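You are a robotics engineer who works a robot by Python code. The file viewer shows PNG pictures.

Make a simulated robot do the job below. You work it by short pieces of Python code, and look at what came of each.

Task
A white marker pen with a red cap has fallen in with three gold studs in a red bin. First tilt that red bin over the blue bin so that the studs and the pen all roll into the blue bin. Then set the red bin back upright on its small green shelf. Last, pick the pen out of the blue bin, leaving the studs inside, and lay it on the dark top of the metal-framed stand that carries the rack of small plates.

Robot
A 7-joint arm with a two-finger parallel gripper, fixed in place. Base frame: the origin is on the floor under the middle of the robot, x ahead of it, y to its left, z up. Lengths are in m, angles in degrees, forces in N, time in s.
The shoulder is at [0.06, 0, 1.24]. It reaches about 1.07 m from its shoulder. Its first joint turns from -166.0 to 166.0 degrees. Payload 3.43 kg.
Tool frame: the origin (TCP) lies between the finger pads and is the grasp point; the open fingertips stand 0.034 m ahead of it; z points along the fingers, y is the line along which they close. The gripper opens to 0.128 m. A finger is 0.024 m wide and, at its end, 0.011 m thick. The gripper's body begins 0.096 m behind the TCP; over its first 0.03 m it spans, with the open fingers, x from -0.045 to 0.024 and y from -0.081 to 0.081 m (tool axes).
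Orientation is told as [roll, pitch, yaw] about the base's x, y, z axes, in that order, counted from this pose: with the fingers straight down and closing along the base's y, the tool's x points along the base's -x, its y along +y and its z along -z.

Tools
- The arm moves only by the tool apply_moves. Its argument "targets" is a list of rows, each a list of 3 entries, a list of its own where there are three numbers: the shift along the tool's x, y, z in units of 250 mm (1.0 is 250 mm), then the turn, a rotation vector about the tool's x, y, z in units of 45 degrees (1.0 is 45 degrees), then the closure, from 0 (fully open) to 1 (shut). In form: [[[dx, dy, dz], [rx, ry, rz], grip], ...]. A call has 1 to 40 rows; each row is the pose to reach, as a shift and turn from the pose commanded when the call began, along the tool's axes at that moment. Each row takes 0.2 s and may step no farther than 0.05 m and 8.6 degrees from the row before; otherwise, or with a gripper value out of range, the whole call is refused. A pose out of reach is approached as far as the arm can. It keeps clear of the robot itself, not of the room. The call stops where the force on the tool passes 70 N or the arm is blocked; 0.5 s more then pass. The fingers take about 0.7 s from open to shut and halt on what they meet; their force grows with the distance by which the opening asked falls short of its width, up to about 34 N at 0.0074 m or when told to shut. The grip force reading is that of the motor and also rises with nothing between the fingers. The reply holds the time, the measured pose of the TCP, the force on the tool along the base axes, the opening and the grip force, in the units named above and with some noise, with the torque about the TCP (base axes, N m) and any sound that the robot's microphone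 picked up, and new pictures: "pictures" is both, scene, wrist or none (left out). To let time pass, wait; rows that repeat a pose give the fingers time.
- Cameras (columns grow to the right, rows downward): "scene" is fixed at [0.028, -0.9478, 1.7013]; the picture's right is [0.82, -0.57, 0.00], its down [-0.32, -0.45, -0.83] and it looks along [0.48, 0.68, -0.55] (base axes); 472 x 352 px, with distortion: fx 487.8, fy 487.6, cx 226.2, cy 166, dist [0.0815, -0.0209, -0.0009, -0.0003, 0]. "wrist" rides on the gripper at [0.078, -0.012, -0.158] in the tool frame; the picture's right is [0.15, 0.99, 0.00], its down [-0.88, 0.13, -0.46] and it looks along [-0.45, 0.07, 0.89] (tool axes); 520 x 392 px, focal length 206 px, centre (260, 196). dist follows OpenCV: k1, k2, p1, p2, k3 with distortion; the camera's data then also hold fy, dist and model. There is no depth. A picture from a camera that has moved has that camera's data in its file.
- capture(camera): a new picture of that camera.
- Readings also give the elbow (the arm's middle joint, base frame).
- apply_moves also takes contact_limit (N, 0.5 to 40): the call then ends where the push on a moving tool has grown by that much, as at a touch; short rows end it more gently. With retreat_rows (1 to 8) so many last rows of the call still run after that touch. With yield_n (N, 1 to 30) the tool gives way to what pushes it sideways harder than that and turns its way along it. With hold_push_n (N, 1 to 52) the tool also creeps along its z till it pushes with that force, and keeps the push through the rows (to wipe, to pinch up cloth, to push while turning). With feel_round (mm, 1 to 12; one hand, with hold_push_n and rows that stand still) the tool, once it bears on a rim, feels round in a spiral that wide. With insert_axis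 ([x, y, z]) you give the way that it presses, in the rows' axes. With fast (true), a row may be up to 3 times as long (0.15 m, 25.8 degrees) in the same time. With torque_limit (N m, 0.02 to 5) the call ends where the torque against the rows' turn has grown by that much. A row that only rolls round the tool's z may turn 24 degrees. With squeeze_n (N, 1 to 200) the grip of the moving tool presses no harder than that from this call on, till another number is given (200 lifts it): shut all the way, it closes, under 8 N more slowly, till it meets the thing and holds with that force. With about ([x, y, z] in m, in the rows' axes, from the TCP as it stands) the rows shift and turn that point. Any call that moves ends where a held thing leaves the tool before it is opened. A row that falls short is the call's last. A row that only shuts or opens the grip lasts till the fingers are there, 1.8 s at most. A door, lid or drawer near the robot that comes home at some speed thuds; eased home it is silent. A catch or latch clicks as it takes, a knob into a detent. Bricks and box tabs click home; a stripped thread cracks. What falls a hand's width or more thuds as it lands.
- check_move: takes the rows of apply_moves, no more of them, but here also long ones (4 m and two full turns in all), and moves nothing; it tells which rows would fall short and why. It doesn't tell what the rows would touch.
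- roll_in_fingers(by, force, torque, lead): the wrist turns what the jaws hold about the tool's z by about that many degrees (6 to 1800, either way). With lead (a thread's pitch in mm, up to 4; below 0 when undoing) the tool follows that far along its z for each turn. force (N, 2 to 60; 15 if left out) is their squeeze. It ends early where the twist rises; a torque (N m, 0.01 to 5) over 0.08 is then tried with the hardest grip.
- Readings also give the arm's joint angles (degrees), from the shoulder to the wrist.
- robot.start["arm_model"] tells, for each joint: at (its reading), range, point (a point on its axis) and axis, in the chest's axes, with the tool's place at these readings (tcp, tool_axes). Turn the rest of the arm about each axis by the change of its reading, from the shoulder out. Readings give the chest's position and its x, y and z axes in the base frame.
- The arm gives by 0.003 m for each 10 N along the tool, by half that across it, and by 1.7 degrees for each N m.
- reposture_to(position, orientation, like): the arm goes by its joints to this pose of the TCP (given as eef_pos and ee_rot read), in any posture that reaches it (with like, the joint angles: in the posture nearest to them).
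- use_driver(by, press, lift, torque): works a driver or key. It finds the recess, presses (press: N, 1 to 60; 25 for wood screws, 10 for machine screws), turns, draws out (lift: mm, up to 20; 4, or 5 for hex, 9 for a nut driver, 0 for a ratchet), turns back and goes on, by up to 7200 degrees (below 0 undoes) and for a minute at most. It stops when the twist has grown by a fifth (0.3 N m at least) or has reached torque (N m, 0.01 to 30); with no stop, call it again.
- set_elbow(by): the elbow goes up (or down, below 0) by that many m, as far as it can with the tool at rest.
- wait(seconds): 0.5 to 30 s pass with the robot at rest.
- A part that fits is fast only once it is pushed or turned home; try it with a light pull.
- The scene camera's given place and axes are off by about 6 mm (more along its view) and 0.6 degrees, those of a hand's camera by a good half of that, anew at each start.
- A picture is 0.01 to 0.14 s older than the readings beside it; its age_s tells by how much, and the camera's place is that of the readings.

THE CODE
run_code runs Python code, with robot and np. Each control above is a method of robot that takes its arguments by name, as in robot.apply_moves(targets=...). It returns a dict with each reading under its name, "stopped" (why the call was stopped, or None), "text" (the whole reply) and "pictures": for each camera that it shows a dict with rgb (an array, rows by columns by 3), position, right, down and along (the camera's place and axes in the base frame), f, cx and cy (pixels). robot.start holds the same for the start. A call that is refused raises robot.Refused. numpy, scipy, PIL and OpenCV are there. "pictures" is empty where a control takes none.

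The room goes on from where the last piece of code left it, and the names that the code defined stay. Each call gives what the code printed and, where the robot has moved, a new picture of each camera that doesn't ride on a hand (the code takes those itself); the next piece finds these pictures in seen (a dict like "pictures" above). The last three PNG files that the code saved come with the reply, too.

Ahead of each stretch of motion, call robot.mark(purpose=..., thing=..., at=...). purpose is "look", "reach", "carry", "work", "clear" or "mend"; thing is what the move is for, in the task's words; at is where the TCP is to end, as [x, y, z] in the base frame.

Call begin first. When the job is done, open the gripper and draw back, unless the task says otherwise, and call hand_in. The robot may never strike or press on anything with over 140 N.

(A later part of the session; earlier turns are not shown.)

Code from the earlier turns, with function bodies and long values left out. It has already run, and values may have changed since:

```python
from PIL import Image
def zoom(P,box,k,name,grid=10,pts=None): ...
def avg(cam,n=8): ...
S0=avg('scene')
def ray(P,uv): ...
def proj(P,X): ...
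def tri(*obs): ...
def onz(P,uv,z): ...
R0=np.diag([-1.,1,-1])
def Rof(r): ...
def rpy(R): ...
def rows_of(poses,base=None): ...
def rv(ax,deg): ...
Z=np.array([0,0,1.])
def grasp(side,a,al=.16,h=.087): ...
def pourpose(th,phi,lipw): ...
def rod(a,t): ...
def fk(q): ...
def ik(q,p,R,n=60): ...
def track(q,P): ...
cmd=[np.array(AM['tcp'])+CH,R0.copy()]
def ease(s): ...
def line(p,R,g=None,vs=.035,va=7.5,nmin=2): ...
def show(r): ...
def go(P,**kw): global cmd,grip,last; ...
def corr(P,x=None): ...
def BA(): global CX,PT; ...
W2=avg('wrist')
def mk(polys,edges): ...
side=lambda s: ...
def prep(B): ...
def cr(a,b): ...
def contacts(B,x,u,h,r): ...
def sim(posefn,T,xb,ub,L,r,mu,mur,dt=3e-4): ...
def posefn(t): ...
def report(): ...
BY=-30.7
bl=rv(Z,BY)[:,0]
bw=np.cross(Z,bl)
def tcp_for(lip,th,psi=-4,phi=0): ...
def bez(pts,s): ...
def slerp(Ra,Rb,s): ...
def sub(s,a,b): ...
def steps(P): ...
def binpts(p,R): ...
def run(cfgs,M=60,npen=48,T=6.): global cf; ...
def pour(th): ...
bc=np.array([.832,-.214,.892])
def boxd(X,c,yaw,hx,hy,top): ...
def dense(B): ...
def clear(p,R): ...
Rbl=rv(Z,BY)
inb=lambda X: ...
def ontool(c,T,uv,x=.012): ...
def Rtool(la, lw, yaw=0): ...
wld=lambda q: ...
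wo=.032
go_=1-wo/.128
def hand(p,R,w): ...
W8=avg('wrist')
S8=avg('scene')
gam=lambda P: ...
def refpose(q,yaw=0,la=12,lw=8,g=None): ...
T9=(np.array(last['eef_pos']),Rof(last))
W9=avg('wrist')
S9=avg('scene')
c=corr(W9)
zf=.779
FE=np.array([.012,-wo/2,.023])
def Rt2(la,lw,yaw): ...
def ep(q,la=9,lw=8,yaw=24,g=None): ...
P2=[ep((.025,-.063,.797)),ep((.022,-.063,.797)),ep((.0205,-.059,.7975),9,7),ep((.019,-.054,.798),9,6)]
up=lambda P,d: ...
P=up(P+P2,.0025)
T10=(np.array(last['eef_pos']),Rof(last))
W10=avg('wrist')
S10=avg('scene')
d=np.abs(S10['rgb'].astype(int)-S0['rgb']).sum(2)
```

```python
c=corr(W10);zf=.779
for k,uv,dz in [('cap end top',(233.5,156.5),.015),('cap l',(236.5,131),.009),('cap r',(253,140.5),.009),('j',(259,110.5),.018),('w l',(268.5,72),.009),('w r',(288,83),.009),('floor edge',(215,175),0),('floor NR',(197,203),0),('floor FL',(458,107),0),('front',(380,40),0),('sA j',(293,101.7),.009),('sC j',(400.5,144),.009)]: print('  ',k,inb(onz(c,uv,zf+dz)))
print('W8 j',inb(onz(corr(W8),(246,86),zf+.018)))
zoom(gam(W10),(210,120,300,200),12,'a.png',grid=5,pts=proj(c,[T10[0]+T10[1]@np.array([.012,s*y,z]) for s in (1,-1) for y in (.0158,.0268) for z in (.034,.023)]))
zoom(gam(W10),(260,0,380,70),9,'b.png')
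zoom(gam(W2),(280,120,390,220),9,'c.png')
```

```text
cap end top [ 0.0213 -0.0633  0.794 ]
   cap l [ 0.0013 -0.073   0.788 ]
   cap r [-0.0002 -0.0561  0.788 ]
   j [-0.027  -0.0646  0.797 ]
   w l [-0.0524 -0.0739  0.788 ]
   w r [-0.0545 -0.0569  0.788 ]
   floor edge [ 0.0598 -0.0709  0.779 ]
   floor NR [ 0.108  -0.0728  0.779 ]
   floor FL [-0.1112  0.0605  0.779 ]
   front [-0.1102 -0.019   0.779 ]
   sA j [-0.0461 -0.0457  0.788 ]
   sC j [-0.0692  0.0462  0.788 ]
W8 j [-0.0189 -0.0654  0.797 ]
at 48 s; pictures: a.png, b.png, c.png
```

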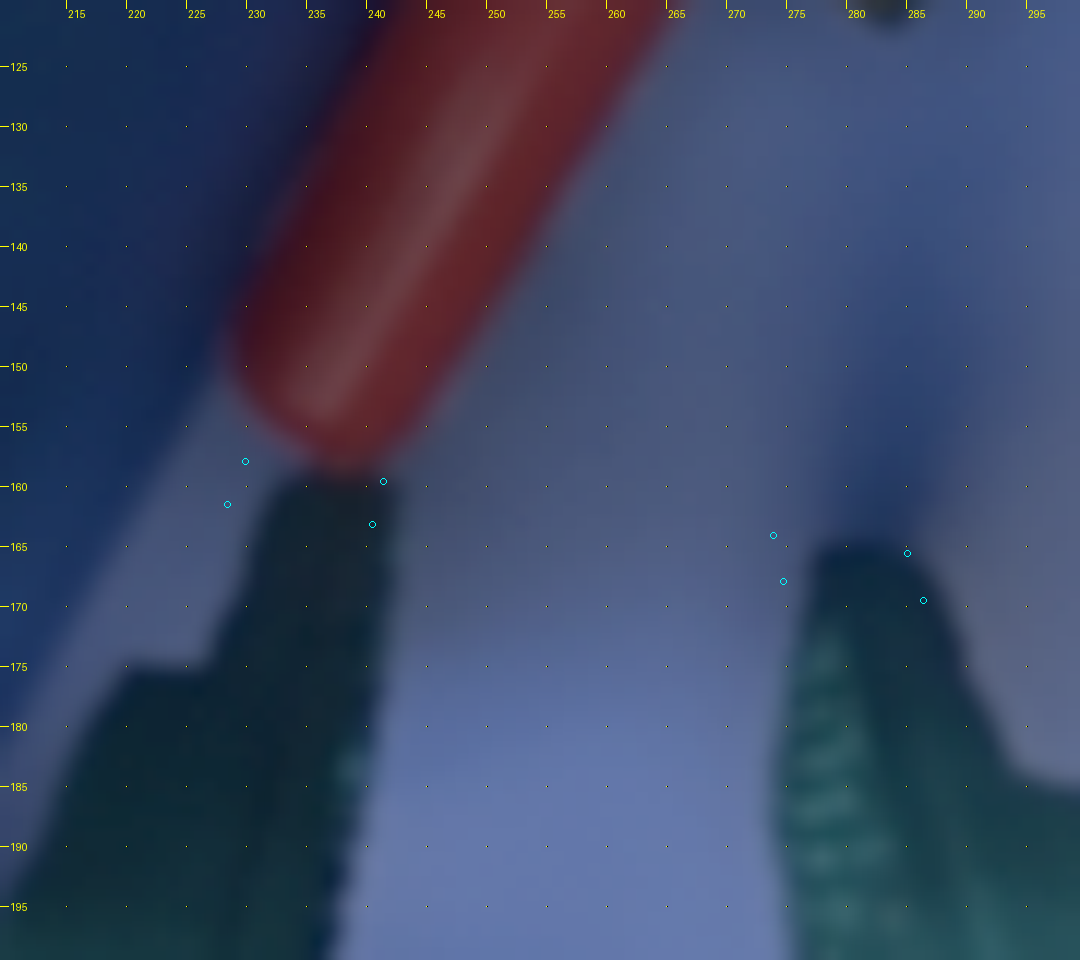

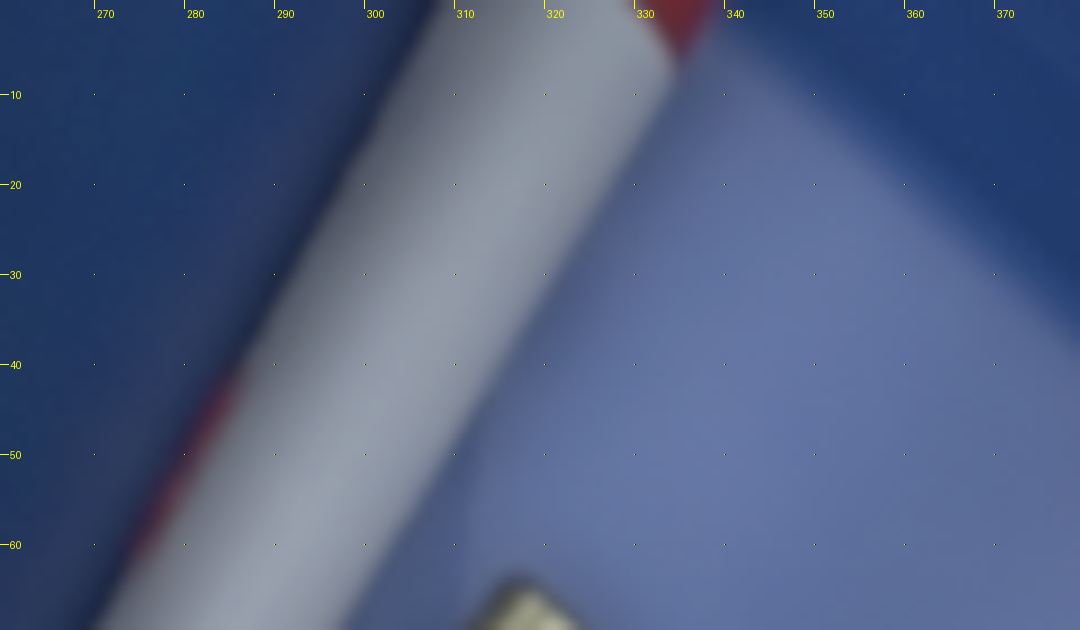

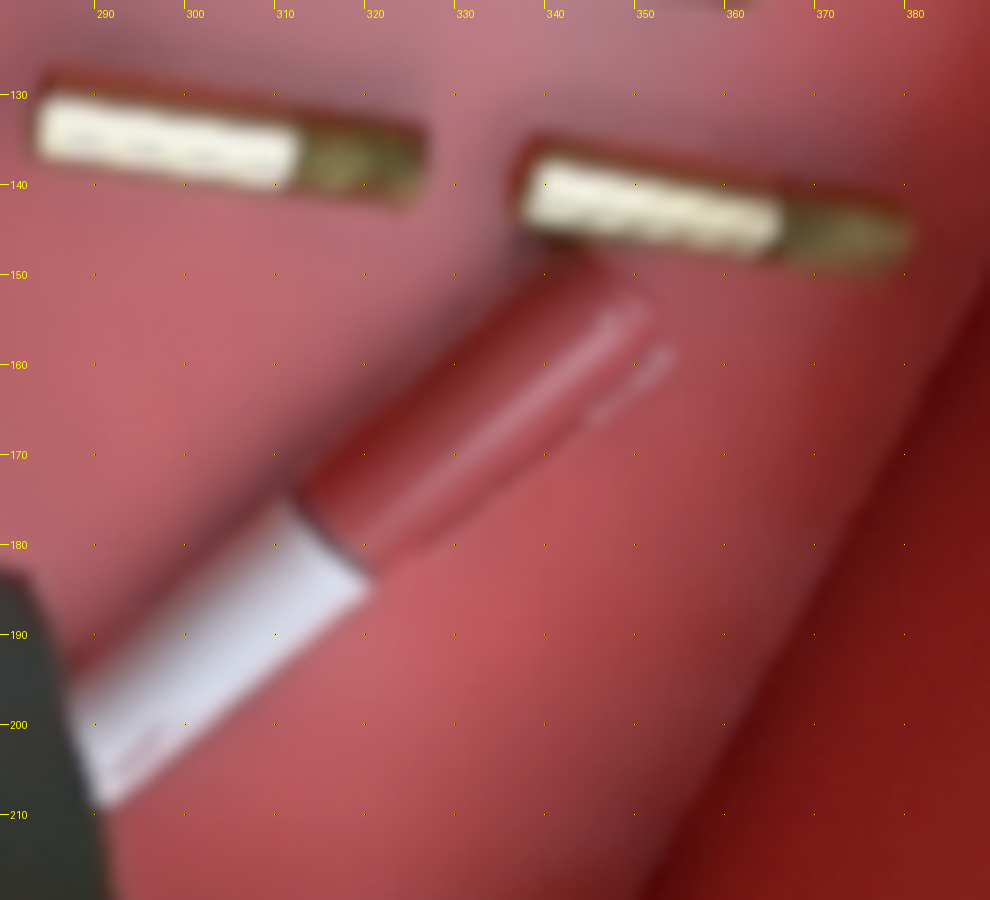

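```python
FE=np.array([.012,0,.023])
print('now',inb(cmd[0]+cmd[1]@FE))
gc=.995
P=[ep(q,la,lw,yw,gc) for q,la,lw,yw in [((.015,-.0395,.799),9,6,22),((.020,-.041,.798),9,6,18),((.024,-.045,.797),8.5,6.5,13),((.027,-.051,.796),8,7,8),((.028,-.057,.795),8,8,5),((.027,-.060,.7945),8,8,4),((.023,-.060,.7945),8,8,4),((.019,-.060,.7945),8,8,4),((.017,-.056,.7945),8,7.5,5),((.015,-.051,.7945),8,7,6)]]
print(steps(P));H=[hand(p,R,0) for p,R,g in P];print({k:min(h[k] for h in H) for k in H[0]},max(h['reach'] for h in H))
t=robot.check_move(targets=rows_of(P))['text'];print(t)
assert 'every row' in t and min(h['rim gap'] for h in H)>.004 and min(h['wall gap'] for h in H)>.001
robot.mark(purpose="mend",thing="marker pen",at=P[-1][0].tolist())
go(P,contact_limit=7)
def look():
    global T,Wn,Sn
    T=(np.array(last['eef_pos']),Rof(last));Wn=avg('wrist');Sn=avg('scene')
    zoom(gam(Wn),(140,0,460,280),4,'w.png')
    d=np.abs(Sn['rgb'].astype(int)-S0['rgb']).sum(2)
    Image.fromarray(np.clip(d*3,0,255).astype(np.uint8)[130:270,230:400]).resize((510,420)).save('b.png')
look();W11=Wn;T11=T
print('edge',inb(T[0]+T[1]@FE))
```

```text
now [ 0.0126 -0.0396  0.798 ]
(np.float64(0.007680895636204969), np.float64(4.978174258348375))
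{'tip z': 0.7821, 'wall gap': 0.003, 'rim gap': 0.0113, 'reach': 0.8015} 0.8172
every row is in reach
{'stopped': None, 'time': 50.4, 'eef_pos': [0.8283, -0.2663, 0.8192], 'ee_rot': [-8.3, -7.3, -23.6], 'wrist_force': [0.9, 0.3, -0.1], 'wrist_torque': [0.0, -0.08, 0.04], 'gripper_width': 0.0, 'finger_force': 26.5, 'joint angles': [33.0, 81.3, -104.4, 35.9, -94.7, 72.0, -149.5], 'elbow': [0.4382, -0.1999, 1.1659]}
  > joints allow a turn about the tool's z of: [320.0, -20.0]
  cmd [ 0.8284 -0.2663  0.8186] [ -7.8573  -7.16   -23.7176]
edge [ 0.015  -0.0513  0.7951]
at 51 s; pictures: scene, w.png, b.png
```

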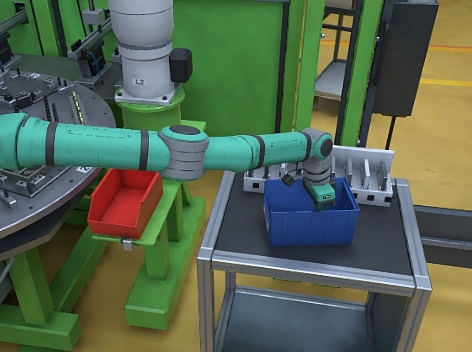

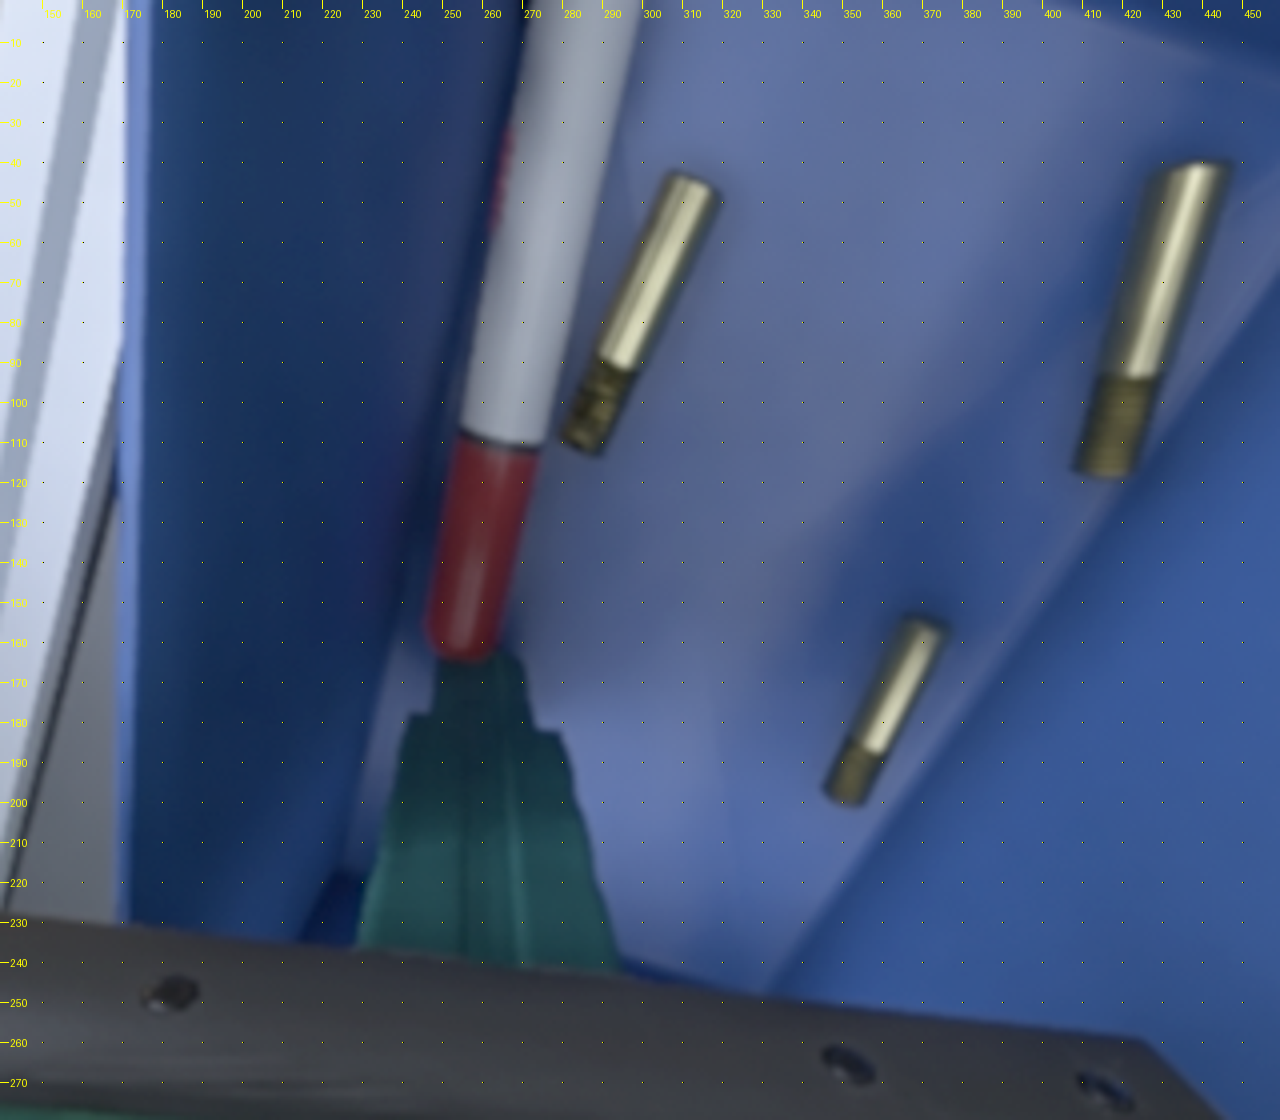

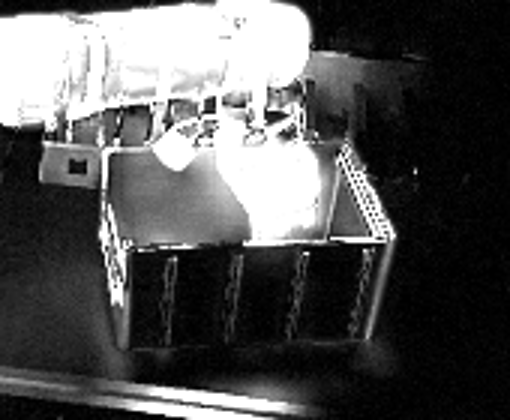

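```python
P=[]
for s in np.linspace(0,1,6)[1:]:
    l=.0095+.023*s
    P.append(ep((.015-(l*l-.0095**2)/.272-.002*s,-.051+.023*s,.7945),8,7-4.5*s,6+8*s,gc))
H=[hand(p,R,0) for p,R,g in P];print(H[-1]);assert min(h['rim gap'] for h in H)>.003
robot.mark(purpose="work",thing="marker pen",at=P[-1][0].tolist())
go(P,contact_limit=7)
look();W12=Wn;T12=T
print('edge',inb(T[0]+T[1]@FE))
```

```text
{'tip z': 0.7828, 'wall gap': 0.0327, 'rim gap': 0.0152, 'reach': 0.8001}
{'stopped': None, 'time': 52.0, 'eef_pos': [0.8343, -0.2443, 0.8182], 'ee_rot': [-4.7, -7.1, -16.0], 'wrist_force': [0.1, 0.9, 0.1], 'wrist_torque': [0.02, 0.01, -0.01], 'gripper_width': 0.0, 'finger_force': 26.2, 'joint angles': [34.1, 81.0, -102.7, 38.6, -93.1, 70.3, -156.5], 'elbow': [0.4362, -0.209, 1.1622]}
  > joints allow a turn about the tool's z of: [330.0, -10.0]
  cmd [ 0.835  -0.2437  0.8187] [ -4.3906  -7.1437 -16.251 ]
edge [ 0.0091 -0.029   0.794 ]
at 52 s; pictures: scene, w.png, b.png
```

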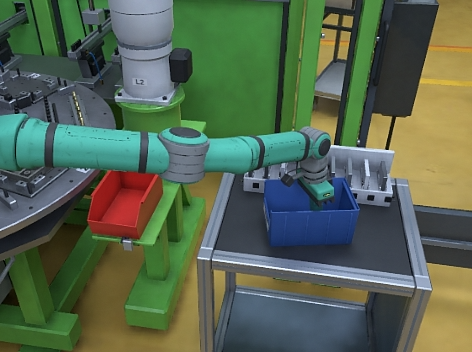

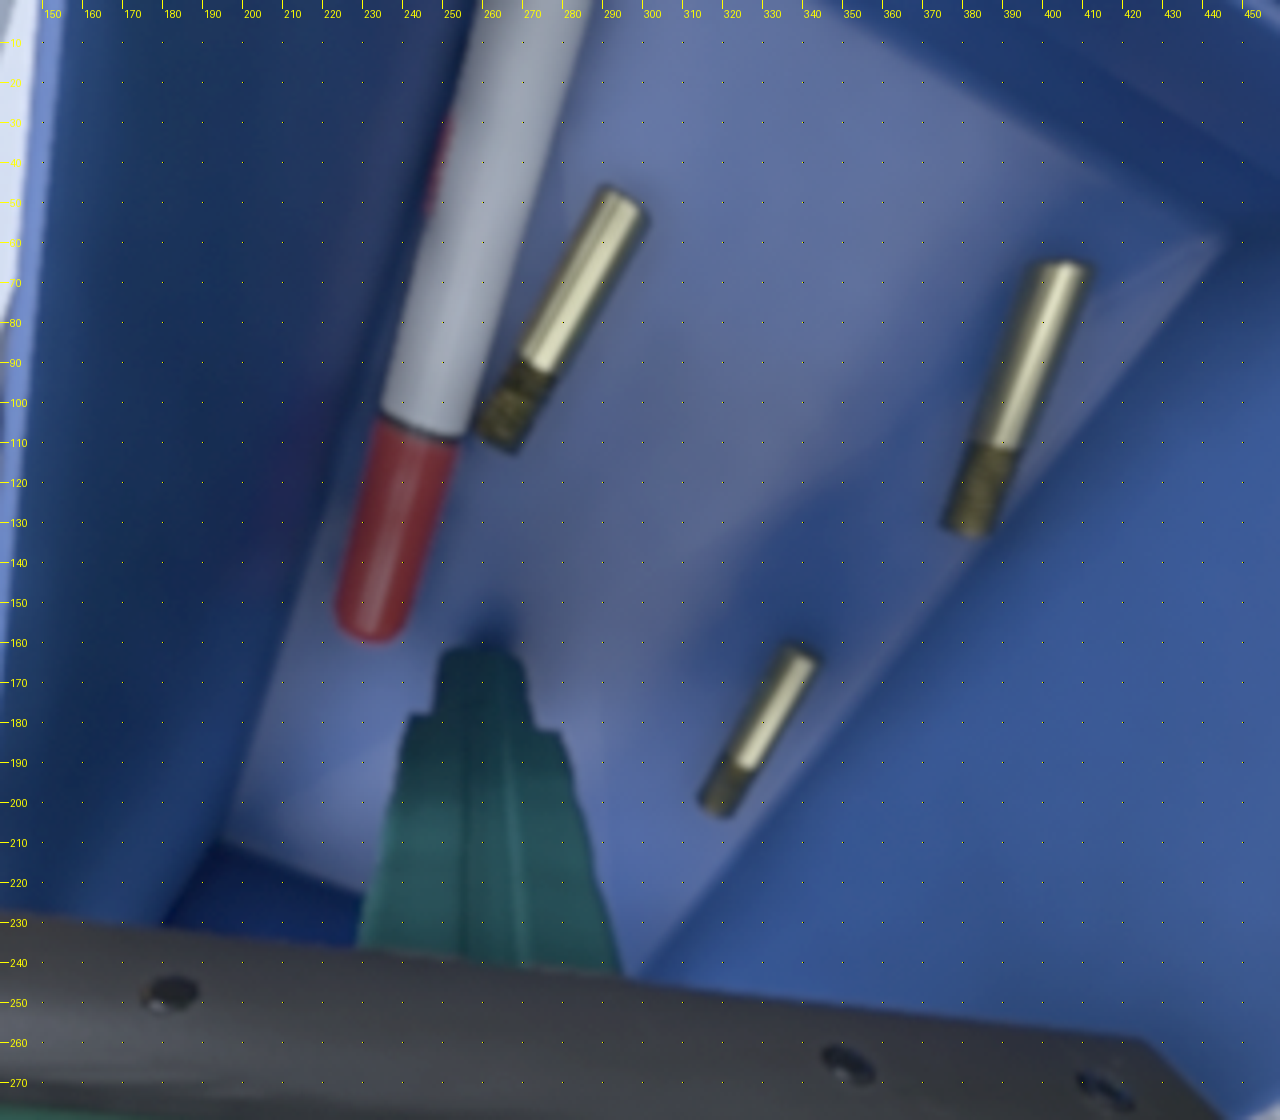

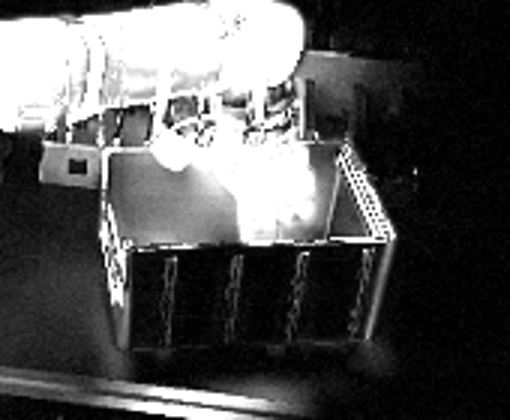

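```python
c=corr(W12);zf=.779
for k,uv,dz in [('cap end top',(231,160),.015),('cap l',(224.3,143),.009),('cap r',(242.7,148),.009),('j',(243.3,107),.018),('j l',(234,102),.009),('j r',(255.3,108),.009),('w l',(243.3,62),.009),('w r',(267,69),.009),('floor edge',(208,165),0),('floor edge',(218,130),0),('floor NR',(194.5,210),0),('floor FL',(447,57),0),('sA j',(273.5,90.7),.009),('sA end',(262.5,110),.005),('rim in',(146,120),.898),('rim in',(154,10),.898)]: print('  ',k,inb(onz(c,uv,zf+dz if dz<.5 else dz)))
print(proj(c,[T12[0]+T12[1]@np.array([.012,y,.034]) for y in (-.011,0,.011)]))
zoom(gam(W12),(185,85,295,215),9,'a.png',grid=5)
```

```text
cap end top [ 0.0141 -0.0543  0.794 ]
   cap l [ 0.0041 -0.0653  0.788 ]
   cap r [ 0.0016 -0.0485  0.788 ]
   j [-0.0331 -0.0589  0.797 ]
   j l [-0.0316 -0.0679  0.788 ]
   j r [-0.0342 -0.0505  0.788 ]
   w l [-0.0596 -0.07    0.788 ]
   w r [-0.0623 -0.0524  0.788 ]
   floor edge [ 0.0368 -0.075   0.779 ]
   floor edge [-0.0013 -0.0752  0.779 ]
   floor NR [ 0.1007 -0.0754  0.779 ]
   floor FL [-0.1167  0.0605  0.779 ]
   sA j [-0.0512 -0.0422  0.788 ]
   sA end [-0.0343 -0.0446  0.784 ]
   rim in [-0.0403 -0.0781  0.898 ]
   rim in [-0.069  -0.0784  0.898 ]
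[[247.4107 160.8608]
 [258.8538 162.4469]
 [270.206  164.0203]]
at 52 s; pictures: a.png
```

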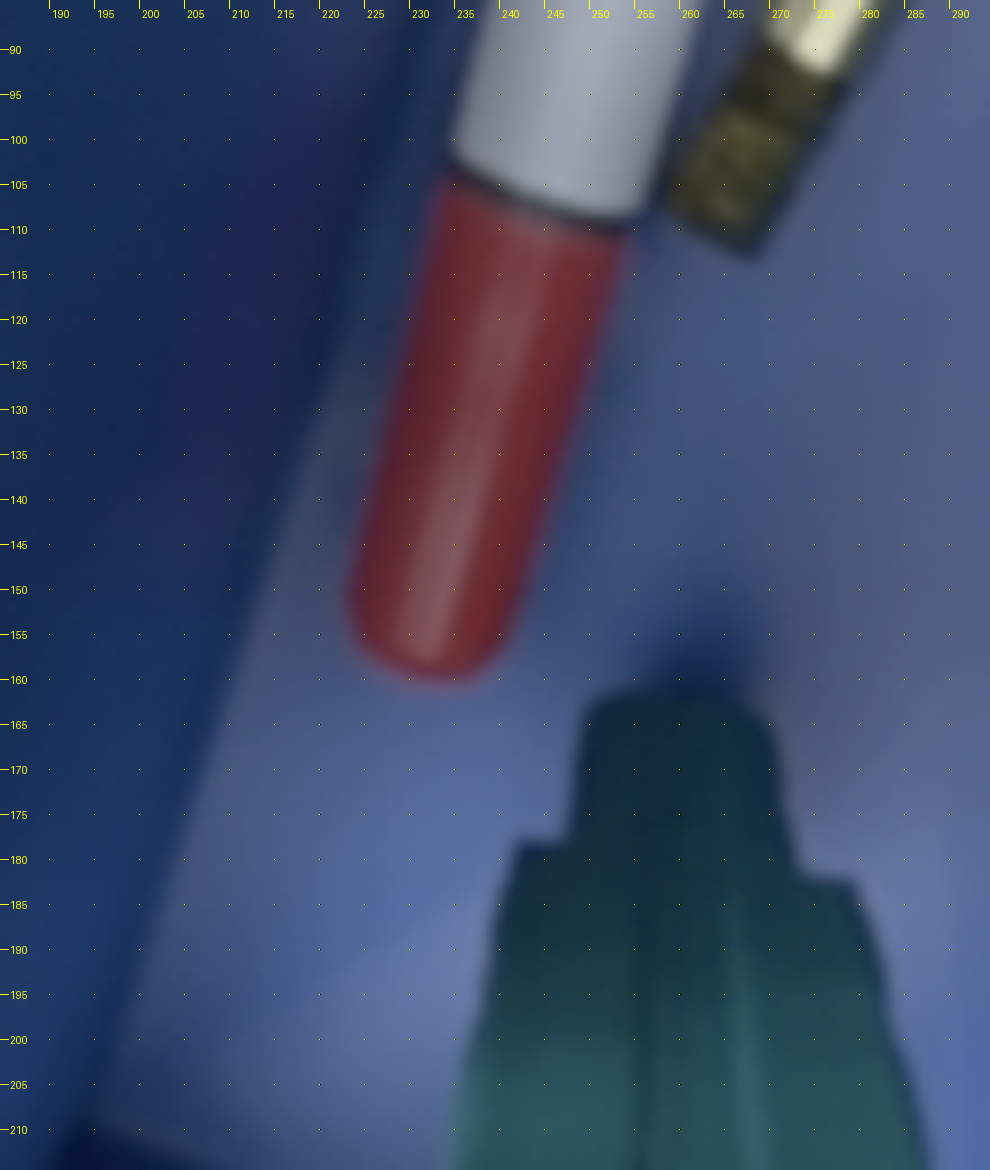

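```python
w2=.025;g2=1-w2/.128
FT=np.array([0,-w2/2,.034])
def tp(q,la=3,lw=10,yaw=1,g=g2):
    R=Rt2(la,lw,yaw);return (wld(q)-R@FT,R,g)
print('now',inb(cmd[0]+cmd[1]@FT))
P=[tp((.027,-.0385,.791),7,3.5,12,gc),tp((.023,-.044,.802),6,5.5,9),tp((.014,-.055,.807),4.5,8,5),tp((.006,-.064,.805),3,10,1),tp((.004,-.0665,.799)),tp((.004,-.0665,.793)),tp((.004,-.0665,.7895)),tp((.004,-.0665,.7868))]
H=[hand(p,R,w2) for p,R,g in P];print(steps(P),H[-1],max(h['reach'] for h in H));assert min(h['rim gap'] for h in H)>.003
t=robot.check_move(targets=rows_of(P))['text'];print(t);assert 'every row' in t
robot.mark(purpose="reach",thing="marker pen",at=P[-1][0].tolist())
go(P,contact_limit=5)
look();W13=Wn;T13=T
print('pad tip',inb(T[0]+T[1]@FT))
```

```text
now [ 0.0255 -0.0376  0.7861]
(np.float64(0.01274472957575149), np.float64(4.7608956182127224)) {'tip z': 0.7799, 'wall gap': -0.0016, 'rim gap': 0.0215, 'reach': 0.8083} 0.8083
every row is in reach
{'stopped': None, 'time': 54.9, 'eef_pos': [0.8092, -0.2588, 0.8187], 'ee_rot': [-10.3, -2.8, -29.1], 'wrist_force': [0.5, 2.0, 0.8], 'wrist_torque': [0.01, 0.03, 0.01], 'gripper_width': 0.0248, 'finger_force': 0.1, 'joint angles': [31.2, 81.2, -104.8, 33.5, -93.0, 77.8, -145.7], 'elbow': [0.4452, -0.1856, 1.1633]}
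  > joints allow a turn about the tool's z of: [320.0, -20.0]
  cmd [ 0.8091 -0.2566  0.8181] [-10.0628  -2.7801 -29.1927]
pad tip [ 0.0053 -0.0685  0.7875]
at 55 s; pictures: scene, w.png, b.png
```

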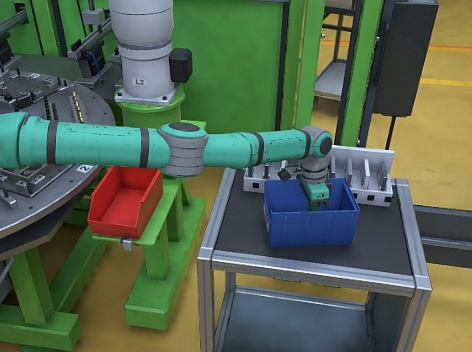

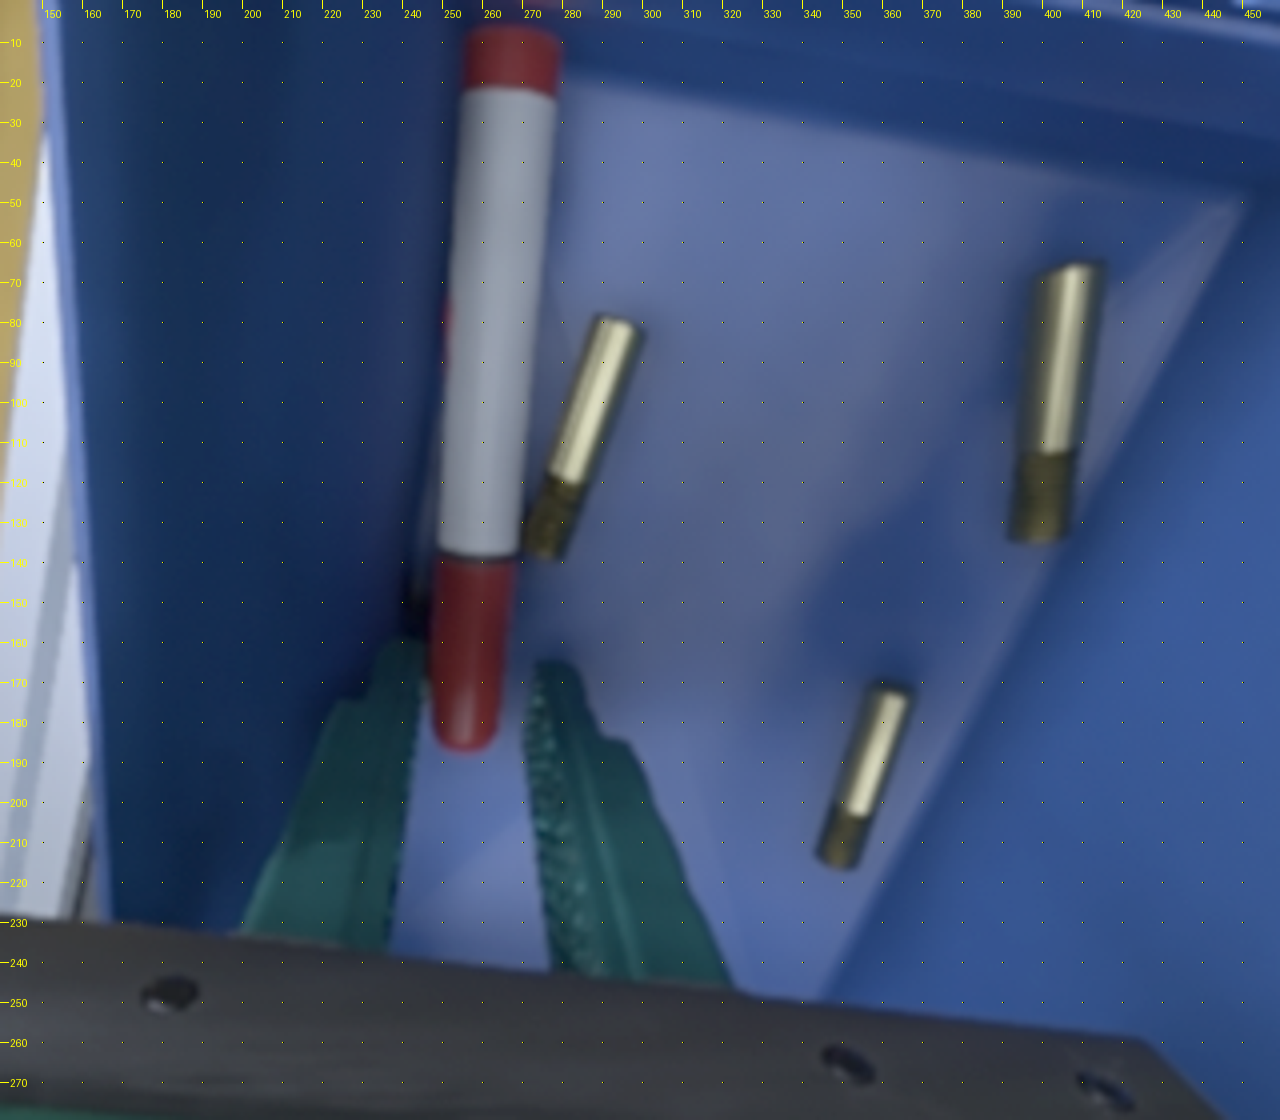

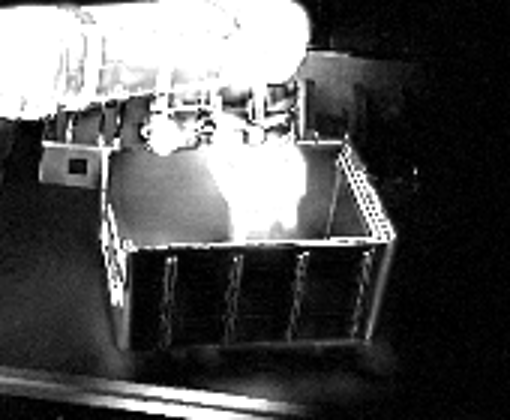

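```python
P=[tp((.003,-.064,.7855),3,7.5,2),tp((.000,-.0615,.7843),2.5,5,4),tp((-.005,-.060,.7830),2,3.5,5)]
H=[hand(p,R,w2) for p,R,g in P];print(H)
robot.mark(purpose="reach",thing="marker pen",at=P[-1][0].tolist())
r=go(P,contact_limit=6)
if not r['stopped']: go([(cmd[0],cmd[1],1.)],squeeze_n=20)
look();W14=Wn;T14=T
print('pad tip',inb(T[0]+T[1]@FT))
```

```text
[{'tip z': 0.7802, 'wall gap': -0.0003, 'rim gap': 0.0191, 'reach': 0.8045}, {'tip z': 0.7806, 'wall gap': 0.0001, 'rim gap': 0.0172, 'reach': 0.8011}, {'tip z': 0.7803, 'wall gap': 0.0003, 'rim gap': 0.0155, 'reach': 0.7972}]
{'stopped': None, 'time': 56.0, 'eef_pos': [0.8028, -0.2504, 0.8157], 'ee_rot': [-3.9, -1.6, -25.3], 'wrist_force': [0.6, -0.6, 0.0], 'wrist_torque': [0.01, -0.02, 0.01], 'gripper_width': 0.025, 'finger_force': 0.0, 'joint angles': [36.3, 81.0, -102.4, 40.3, -90.7, 75.8, -148.9], 'elbow': [0.4283, -0.2197, 1.1652]}
  > joints allow a turn about the tool's z of: [320.0, -20.0]
  cmd [ 0.8025 -0.2494  0.8161] [ -3.6625  -1.6837 -25.5851]
{'stopped': None, 'time': 57.2, 'eef_pos': [0.8029, -0.251, 0.8162], 'ee_rot': [-3.9, -1.6, -25.3], 'wrist_force': [0.5, -0.1, 0.1], 'wrist_torque': [-0.01, -0.02, -0.03], 'gripper_width': 0.0169, 'finger_force': 19.4, 'joint angles': [36.1, 81.0, -102.4, 40.1, -90.7, 75.8, -149.0], 'elbow': [0.4298, -0.2197, 1.1639]}
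  > mean force: [0.3, -0.4, 0.08]
  > joints allow a turn about the tool's z of: [320.0, -20.0]
  cmd [ 0.8025 -0.2494  0.8161] [ -3.6625  -1.6837 -25.5851]
pad tip [-0.0038 -0.0613  0.7831]
at 57 s; pictures: scene, w.png, b.png
```

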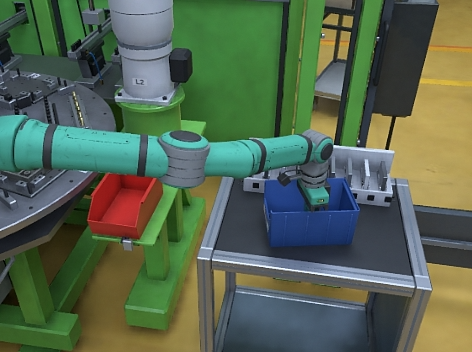

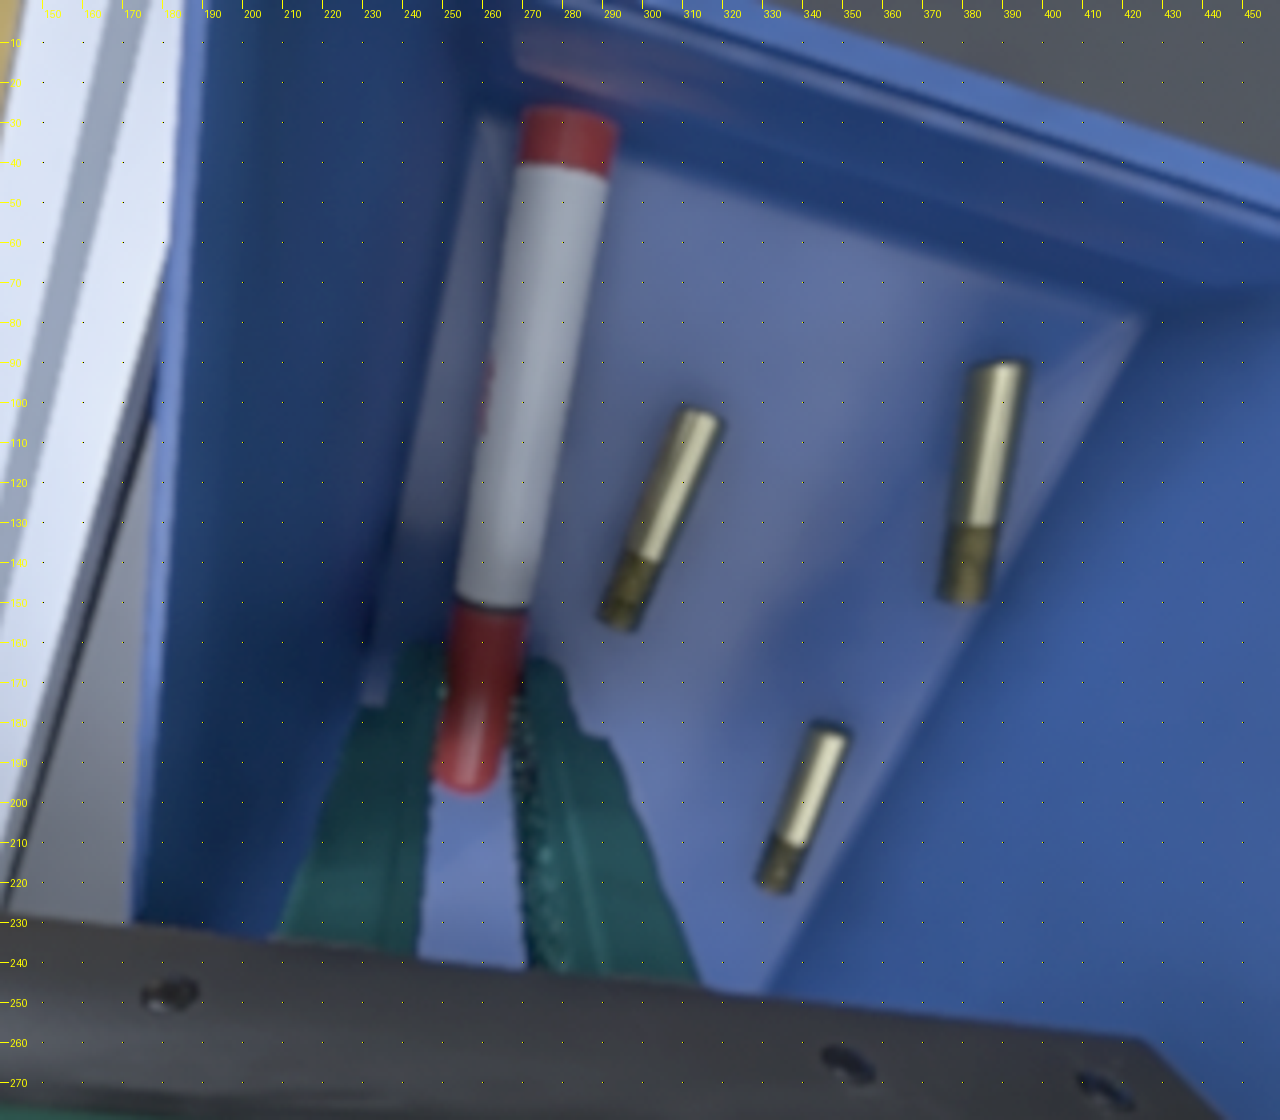

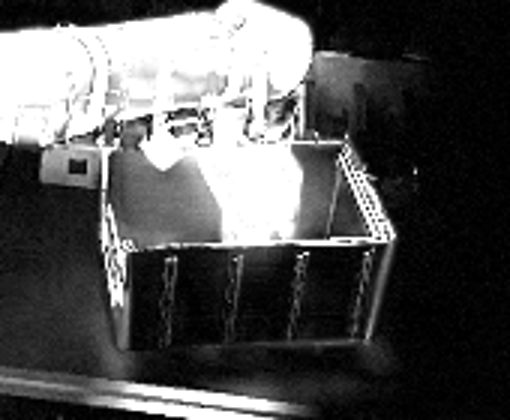

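```python
e1=np.array([.7071,-.7071,0]);e2=np.array([.7071,.7071,0]);so=np.array([.5534,-.1403,0])
p0,Ra=cmd;Rp=rv(Z,-100)@Ra
tipz=(p0+.034*Ra[:,2])[2]
pp=so+.068*e1+.096*e2+Z*(tipz-.004)-.034*Rp[:,2]
pe=pp+Z*.012;n=30
ctrl=[p0,p0+bl*.03+bw*.03+Z*.10,p0+bl*.03+bw*.04+Z*.27,pe+Z*.26-bl*.01,pe+Z*.10-bl*.005,pe]
P=[(bez(ctrl,s),slerp(Ra,Rp,sub(t,.26,.72)),1.) for t in np.arange(1,n+1)/n for s in [ease(t)]]
def wallgap(X):
    o=bc[:2]-bl[:2]*.005
    return min(boxd(X,o+bw[:2]*-.080,BY,.117,.003,.899),boxd(X,o+bw[:2]*.067,BY,.117,.003,.899),boxd(X,o-bl[:2]*.118-bw[:2]*.006,BY,.003,.075,.847),boxd(X,o-bl[:2]*.118-bw[:2]*.076,BY,.003,.006,.899),boxd(X,o-bl[:2]*.118+bw[:2]*.063,BY,.003,.006,.899))
print(steps(P))
for p,R,g in P[::2]:
    pen=p+np.array([(x,0,.029) for x in np.linspace(-.012,.110,20)])@R.T
    fin=p+np.array([(x,y,z) for x in (-.012,.012) for y in (-.026,.026) for z in (.034,0,-.05,-.096)]+[(x,y,-.096) for x in (-.024,.024) for y in np.linspace(-.081,.081,20)])@R.T
    print(p.round(3),round(wallgap(pen)-.009,3),round(wallgap(fin),3))
print(robot.check_move(targets=rows_of(P))['text'])
```

```text
(np.float64(0.02257325662520162), np.float64(10.841407693548724))
[ 0.803 -0.249  0.818] -0.004 0.003
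[ 0.808 -0.248  0.831] -0.001 0.007
[ 0.815 -0.245  0.856] 0.004 0.013
[ 0.821 -0.24   0.893] 0.011 0.02
[ 0.82  -0.231  0.935] 0.034 0.027
[ 0.808 -0.217  0.976] 0.064 0.055
[ 0.785 -0.198  1.006] 0.07 0.083
[ 0.755 -0.176  1.017] 0.079 0.094
[ 0.723 -0.154  1.007] 0.072 0.085
[ 0.697 -0.137  0.979] 0.052 0.065
[ 0.681 -0.127  0.94 ] 0.037 0.056
[ 0.673 -0.122  0.899] 0.045 0.037
[ 0.671 -0.12   0.864] 0.047 0.036
[ 0.671 -0.121  0.839] 0.047 0.033
[ 0.672 -0.121  0.826] 0.046 0.033
every row is in reach
at 57 s; pictures: scene
```

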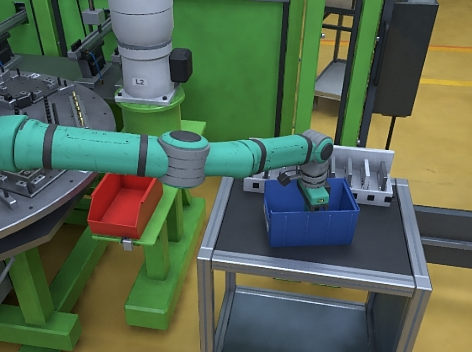

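```python
n=31
ctrl=[p0,p0+bl*.035+bw*.03+Z*.10,p0+bl*.03+bw*.04+Z*.23,pe+Z*.22-bl*.01,pe+Z*.09-bl*.005,pe]
P=[(bez(ctrl,s),slerp(Ra,Rp,sub(t,.22,.82)),1.) for t in np.arange(1,n+1)/n for s in [ease(t)]]
G=[]
for p,R,g in P:
    pen=p+np.array([(x,0,.029) for x in np.linspace(-.012,.110,20)])@R.T
    fin=p+np.array([(x,y,z) for x in (-.012,.012) for y in (-.026,.026) for z in (.034,0,-.05,-.096)]+[(x,y,-.096) for x in (-.024,.024) for y in np.linspace(-.081,.081,20)])@R.T
    G.append(min(wallgap(pen)-.009,wallgap(fin)))
print(steps(P),np.round(G,3));assert min(G[8:])>.012
assert 'every row' in robot.check_move(targets=rows_of(P))['text']
robot.mark(purpose="carry",thing="marker pen",at=pp.tolist())
go(P)
look()
zoom(gam(Wn),(0,0,520,300),3,'w.png',grid=20)
zoom(Sn,(190,125,400,285),5,'b.png')
```

```text
(np.float64(0.019202547193679517), np.float64(8.043281776624061)) [-0.004 -0.003 -0.     0.002  0.005  0.007  0.009  0.018  0.026  0.03
  0.038  0.049  0.05   0.053  0.056  0.056  0.055  0.052  0.049  0.046
  0.046  0.046  0.037  0.034  0.035  0.034  0.033  0.033  0.033  0.033
  0.032]
{'stopped': None, 'time': 64.0, 'eef_pos': [0.6711, -0.1209, 0.8245], 'ee_rot': [-3.9, -2.1, -125.6], 'wrist_force': [-0.6, 0.3, -0.9], 'wrist_torque': [0.01, -0.01, -0.01], 'gripper_width': 0.0168, 'finger_force': 18.8, 'joint angles': [49.9, 84.7, -106.2, 84.3, -90.8, 76.6, -19.3], 'elbow': [0.3667, -0.3052, 1.1894]}
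  > joints allow a turn about the tool's z of: [190.0, -150.0]
  cmd [ 0.6717 -0.121   0.8241] [  -3.6625   -1.6837 -125.5851]
at 64 s; pictures: scene, w.png, b.png
```

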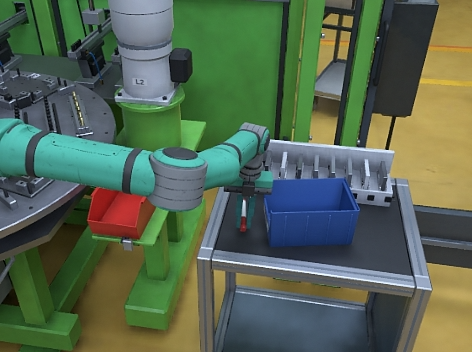

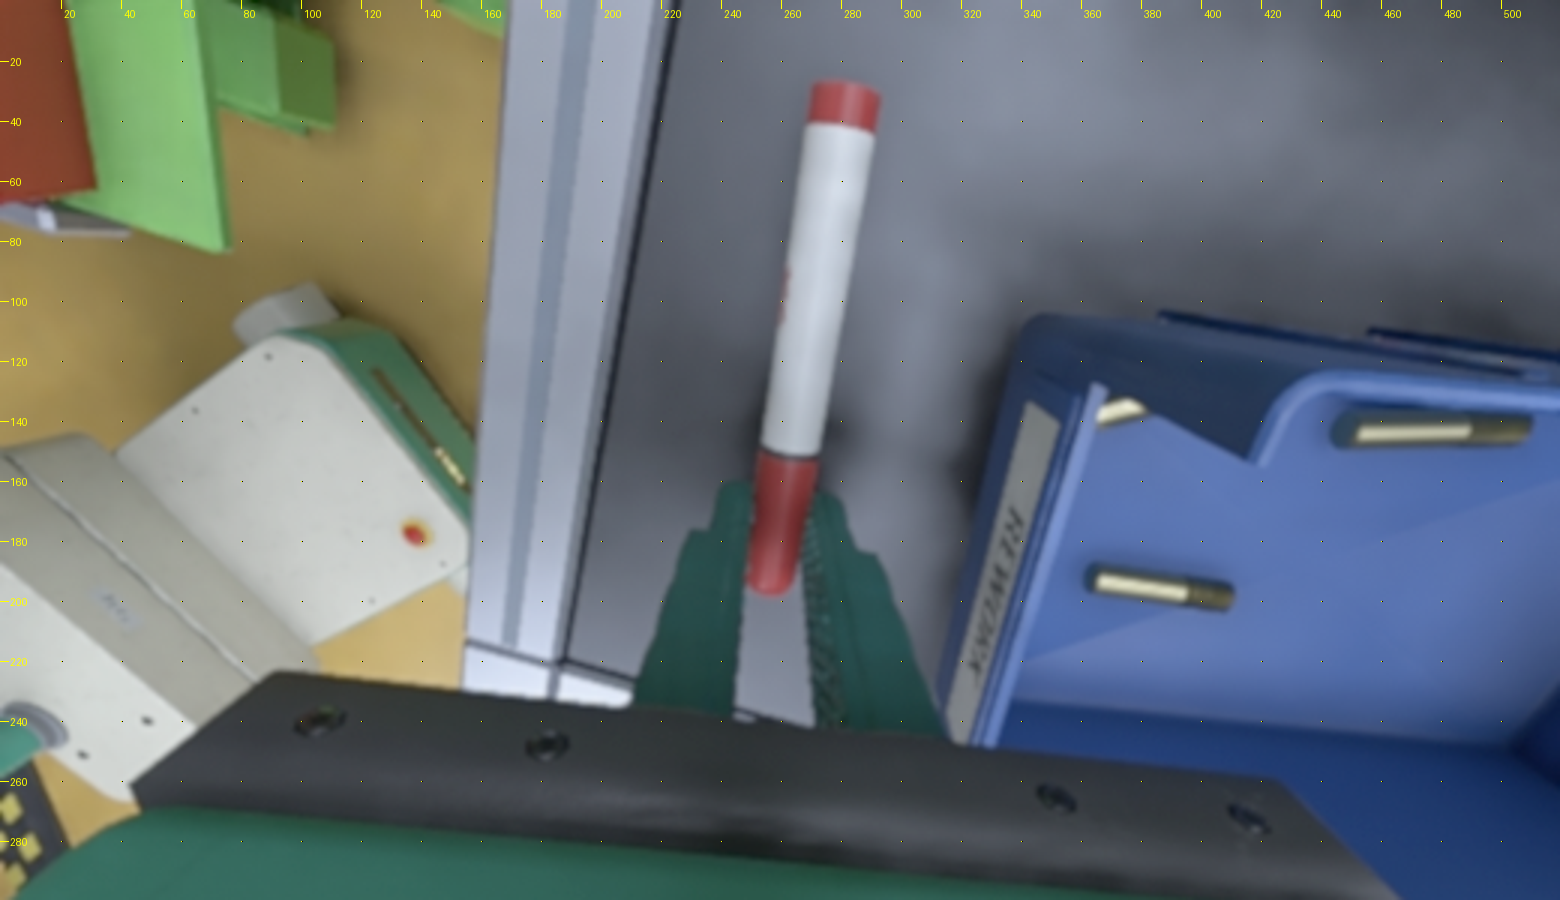

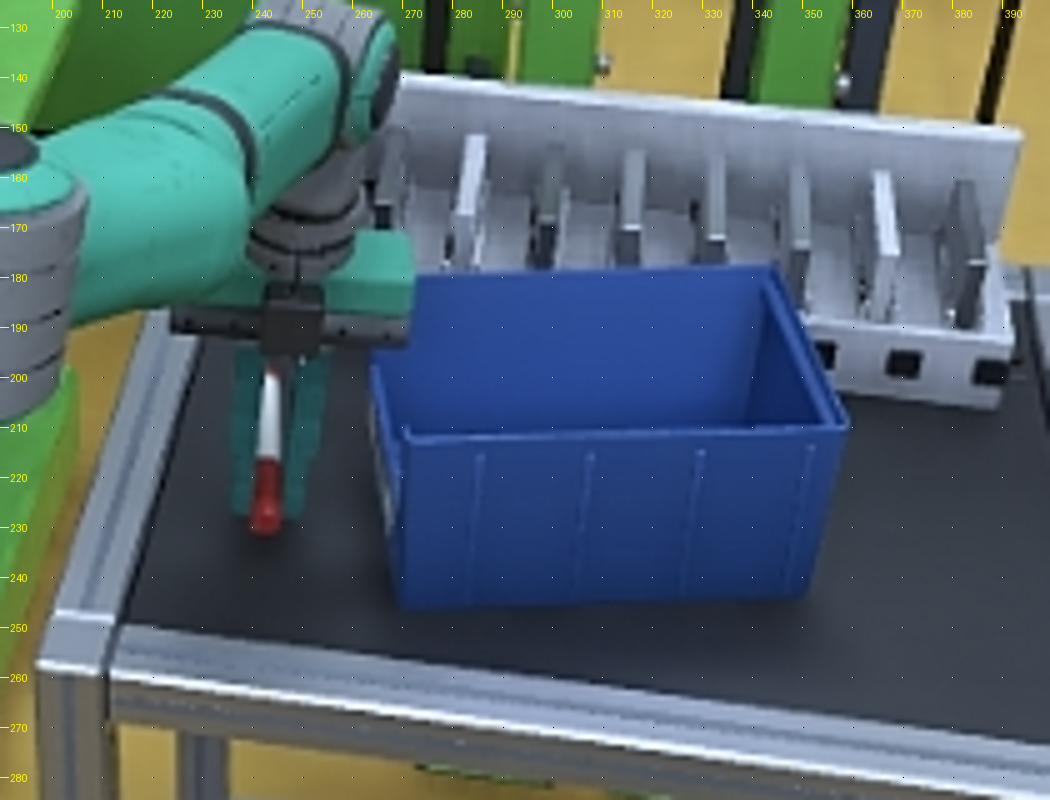

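```python
robot.mark(purpose="carry",thing="marker pen",at=pp.tolist())
r=go([(pp+Z*d,Rp,1.) for d in (.007,.003,.001,-.001,-.003,-.005)],contact_limit=3)
```

```text
{'stopped': "stopped in row 5: the force on the tool changed by as much as was asked; the commanded pose now lies on the row's line, as far along as the tool got", 'time': 65.6, 'eef_pos': [0.672, -0.1216, 0.8133], 'ee_rot': [-3.8, -1.9, -125.8], 'wrist_force': [0.4, 0.0, 0.8], 'wrist_torque': [0.05, -0.02, 0.02], 'gripper_width': 0.0168, 'finger_force': 19.9, 'joint angles': [49.7, 83.8, -106.8, 83.5, -91.4, 75.8, -19.7], 'elbow': [0.3675, -0.3056, 1.179]}
  > joints allow a turn about the tool's z of: [190.0, -150.0]
  > stopped in row 5: the force on the tool changed by as much as was asked; the commanded pose now lies on the row's line, as far along as the tool got
  cmd [ 0.672  -0.1216  0.8133] [  -3.8   -1.9 -125.8]
at 66 s; pictures: scene
```

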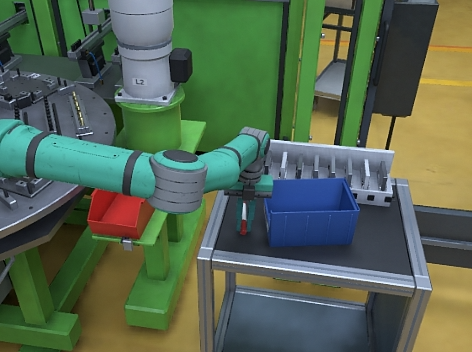

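```python
p0,Ra=cmd;pf_=p0+np.array([-.015,-.01,.22]);n=11
P=[(p0,Ra,.72)]+[(p0+(pf_-p0)*s,Ra,.72*(1-sub(t,.55,1))) for t in np.arange(1,n+1)/n for s in [ease(t)]]
robot.mark(purpose="clear",thing="marker pen",at=pf_.tolist())
go(P)
look()
zoom(gam(Wn),(0,0,520,300),3,'w.png',grid=0)
zoom(Sn,(70,110,440,310),4,'b.png',grid=0)
```

```text
{'stopped': None, 'time': 68.6, 'eef_pos': [0.6574, -0.1314, 1.0321], 'ee_rot': [-3.8, -1.8, -125.8], 'wrist_force': [-0.5, 0.4, 0.0], 'wrist_torque': [0.03, 0.01, 0.02], 'gripper_width': 0.1278, 'finger_force': 0.0, 'joint angles': [54.7, 99.6, -94.8, 91.4, -77.4, 88.0, -18.6], 'elbow': [0.3423, -0.3302, 1.3097]}
  > joints allow a turn about the tool's z of: [190.0, -150.0]
  cmd [ 0.657  -0.1316  1.0333] [  -3.8   -1.9 -125.8]
at 69 s; pictures: scene, w.png, b.png
```

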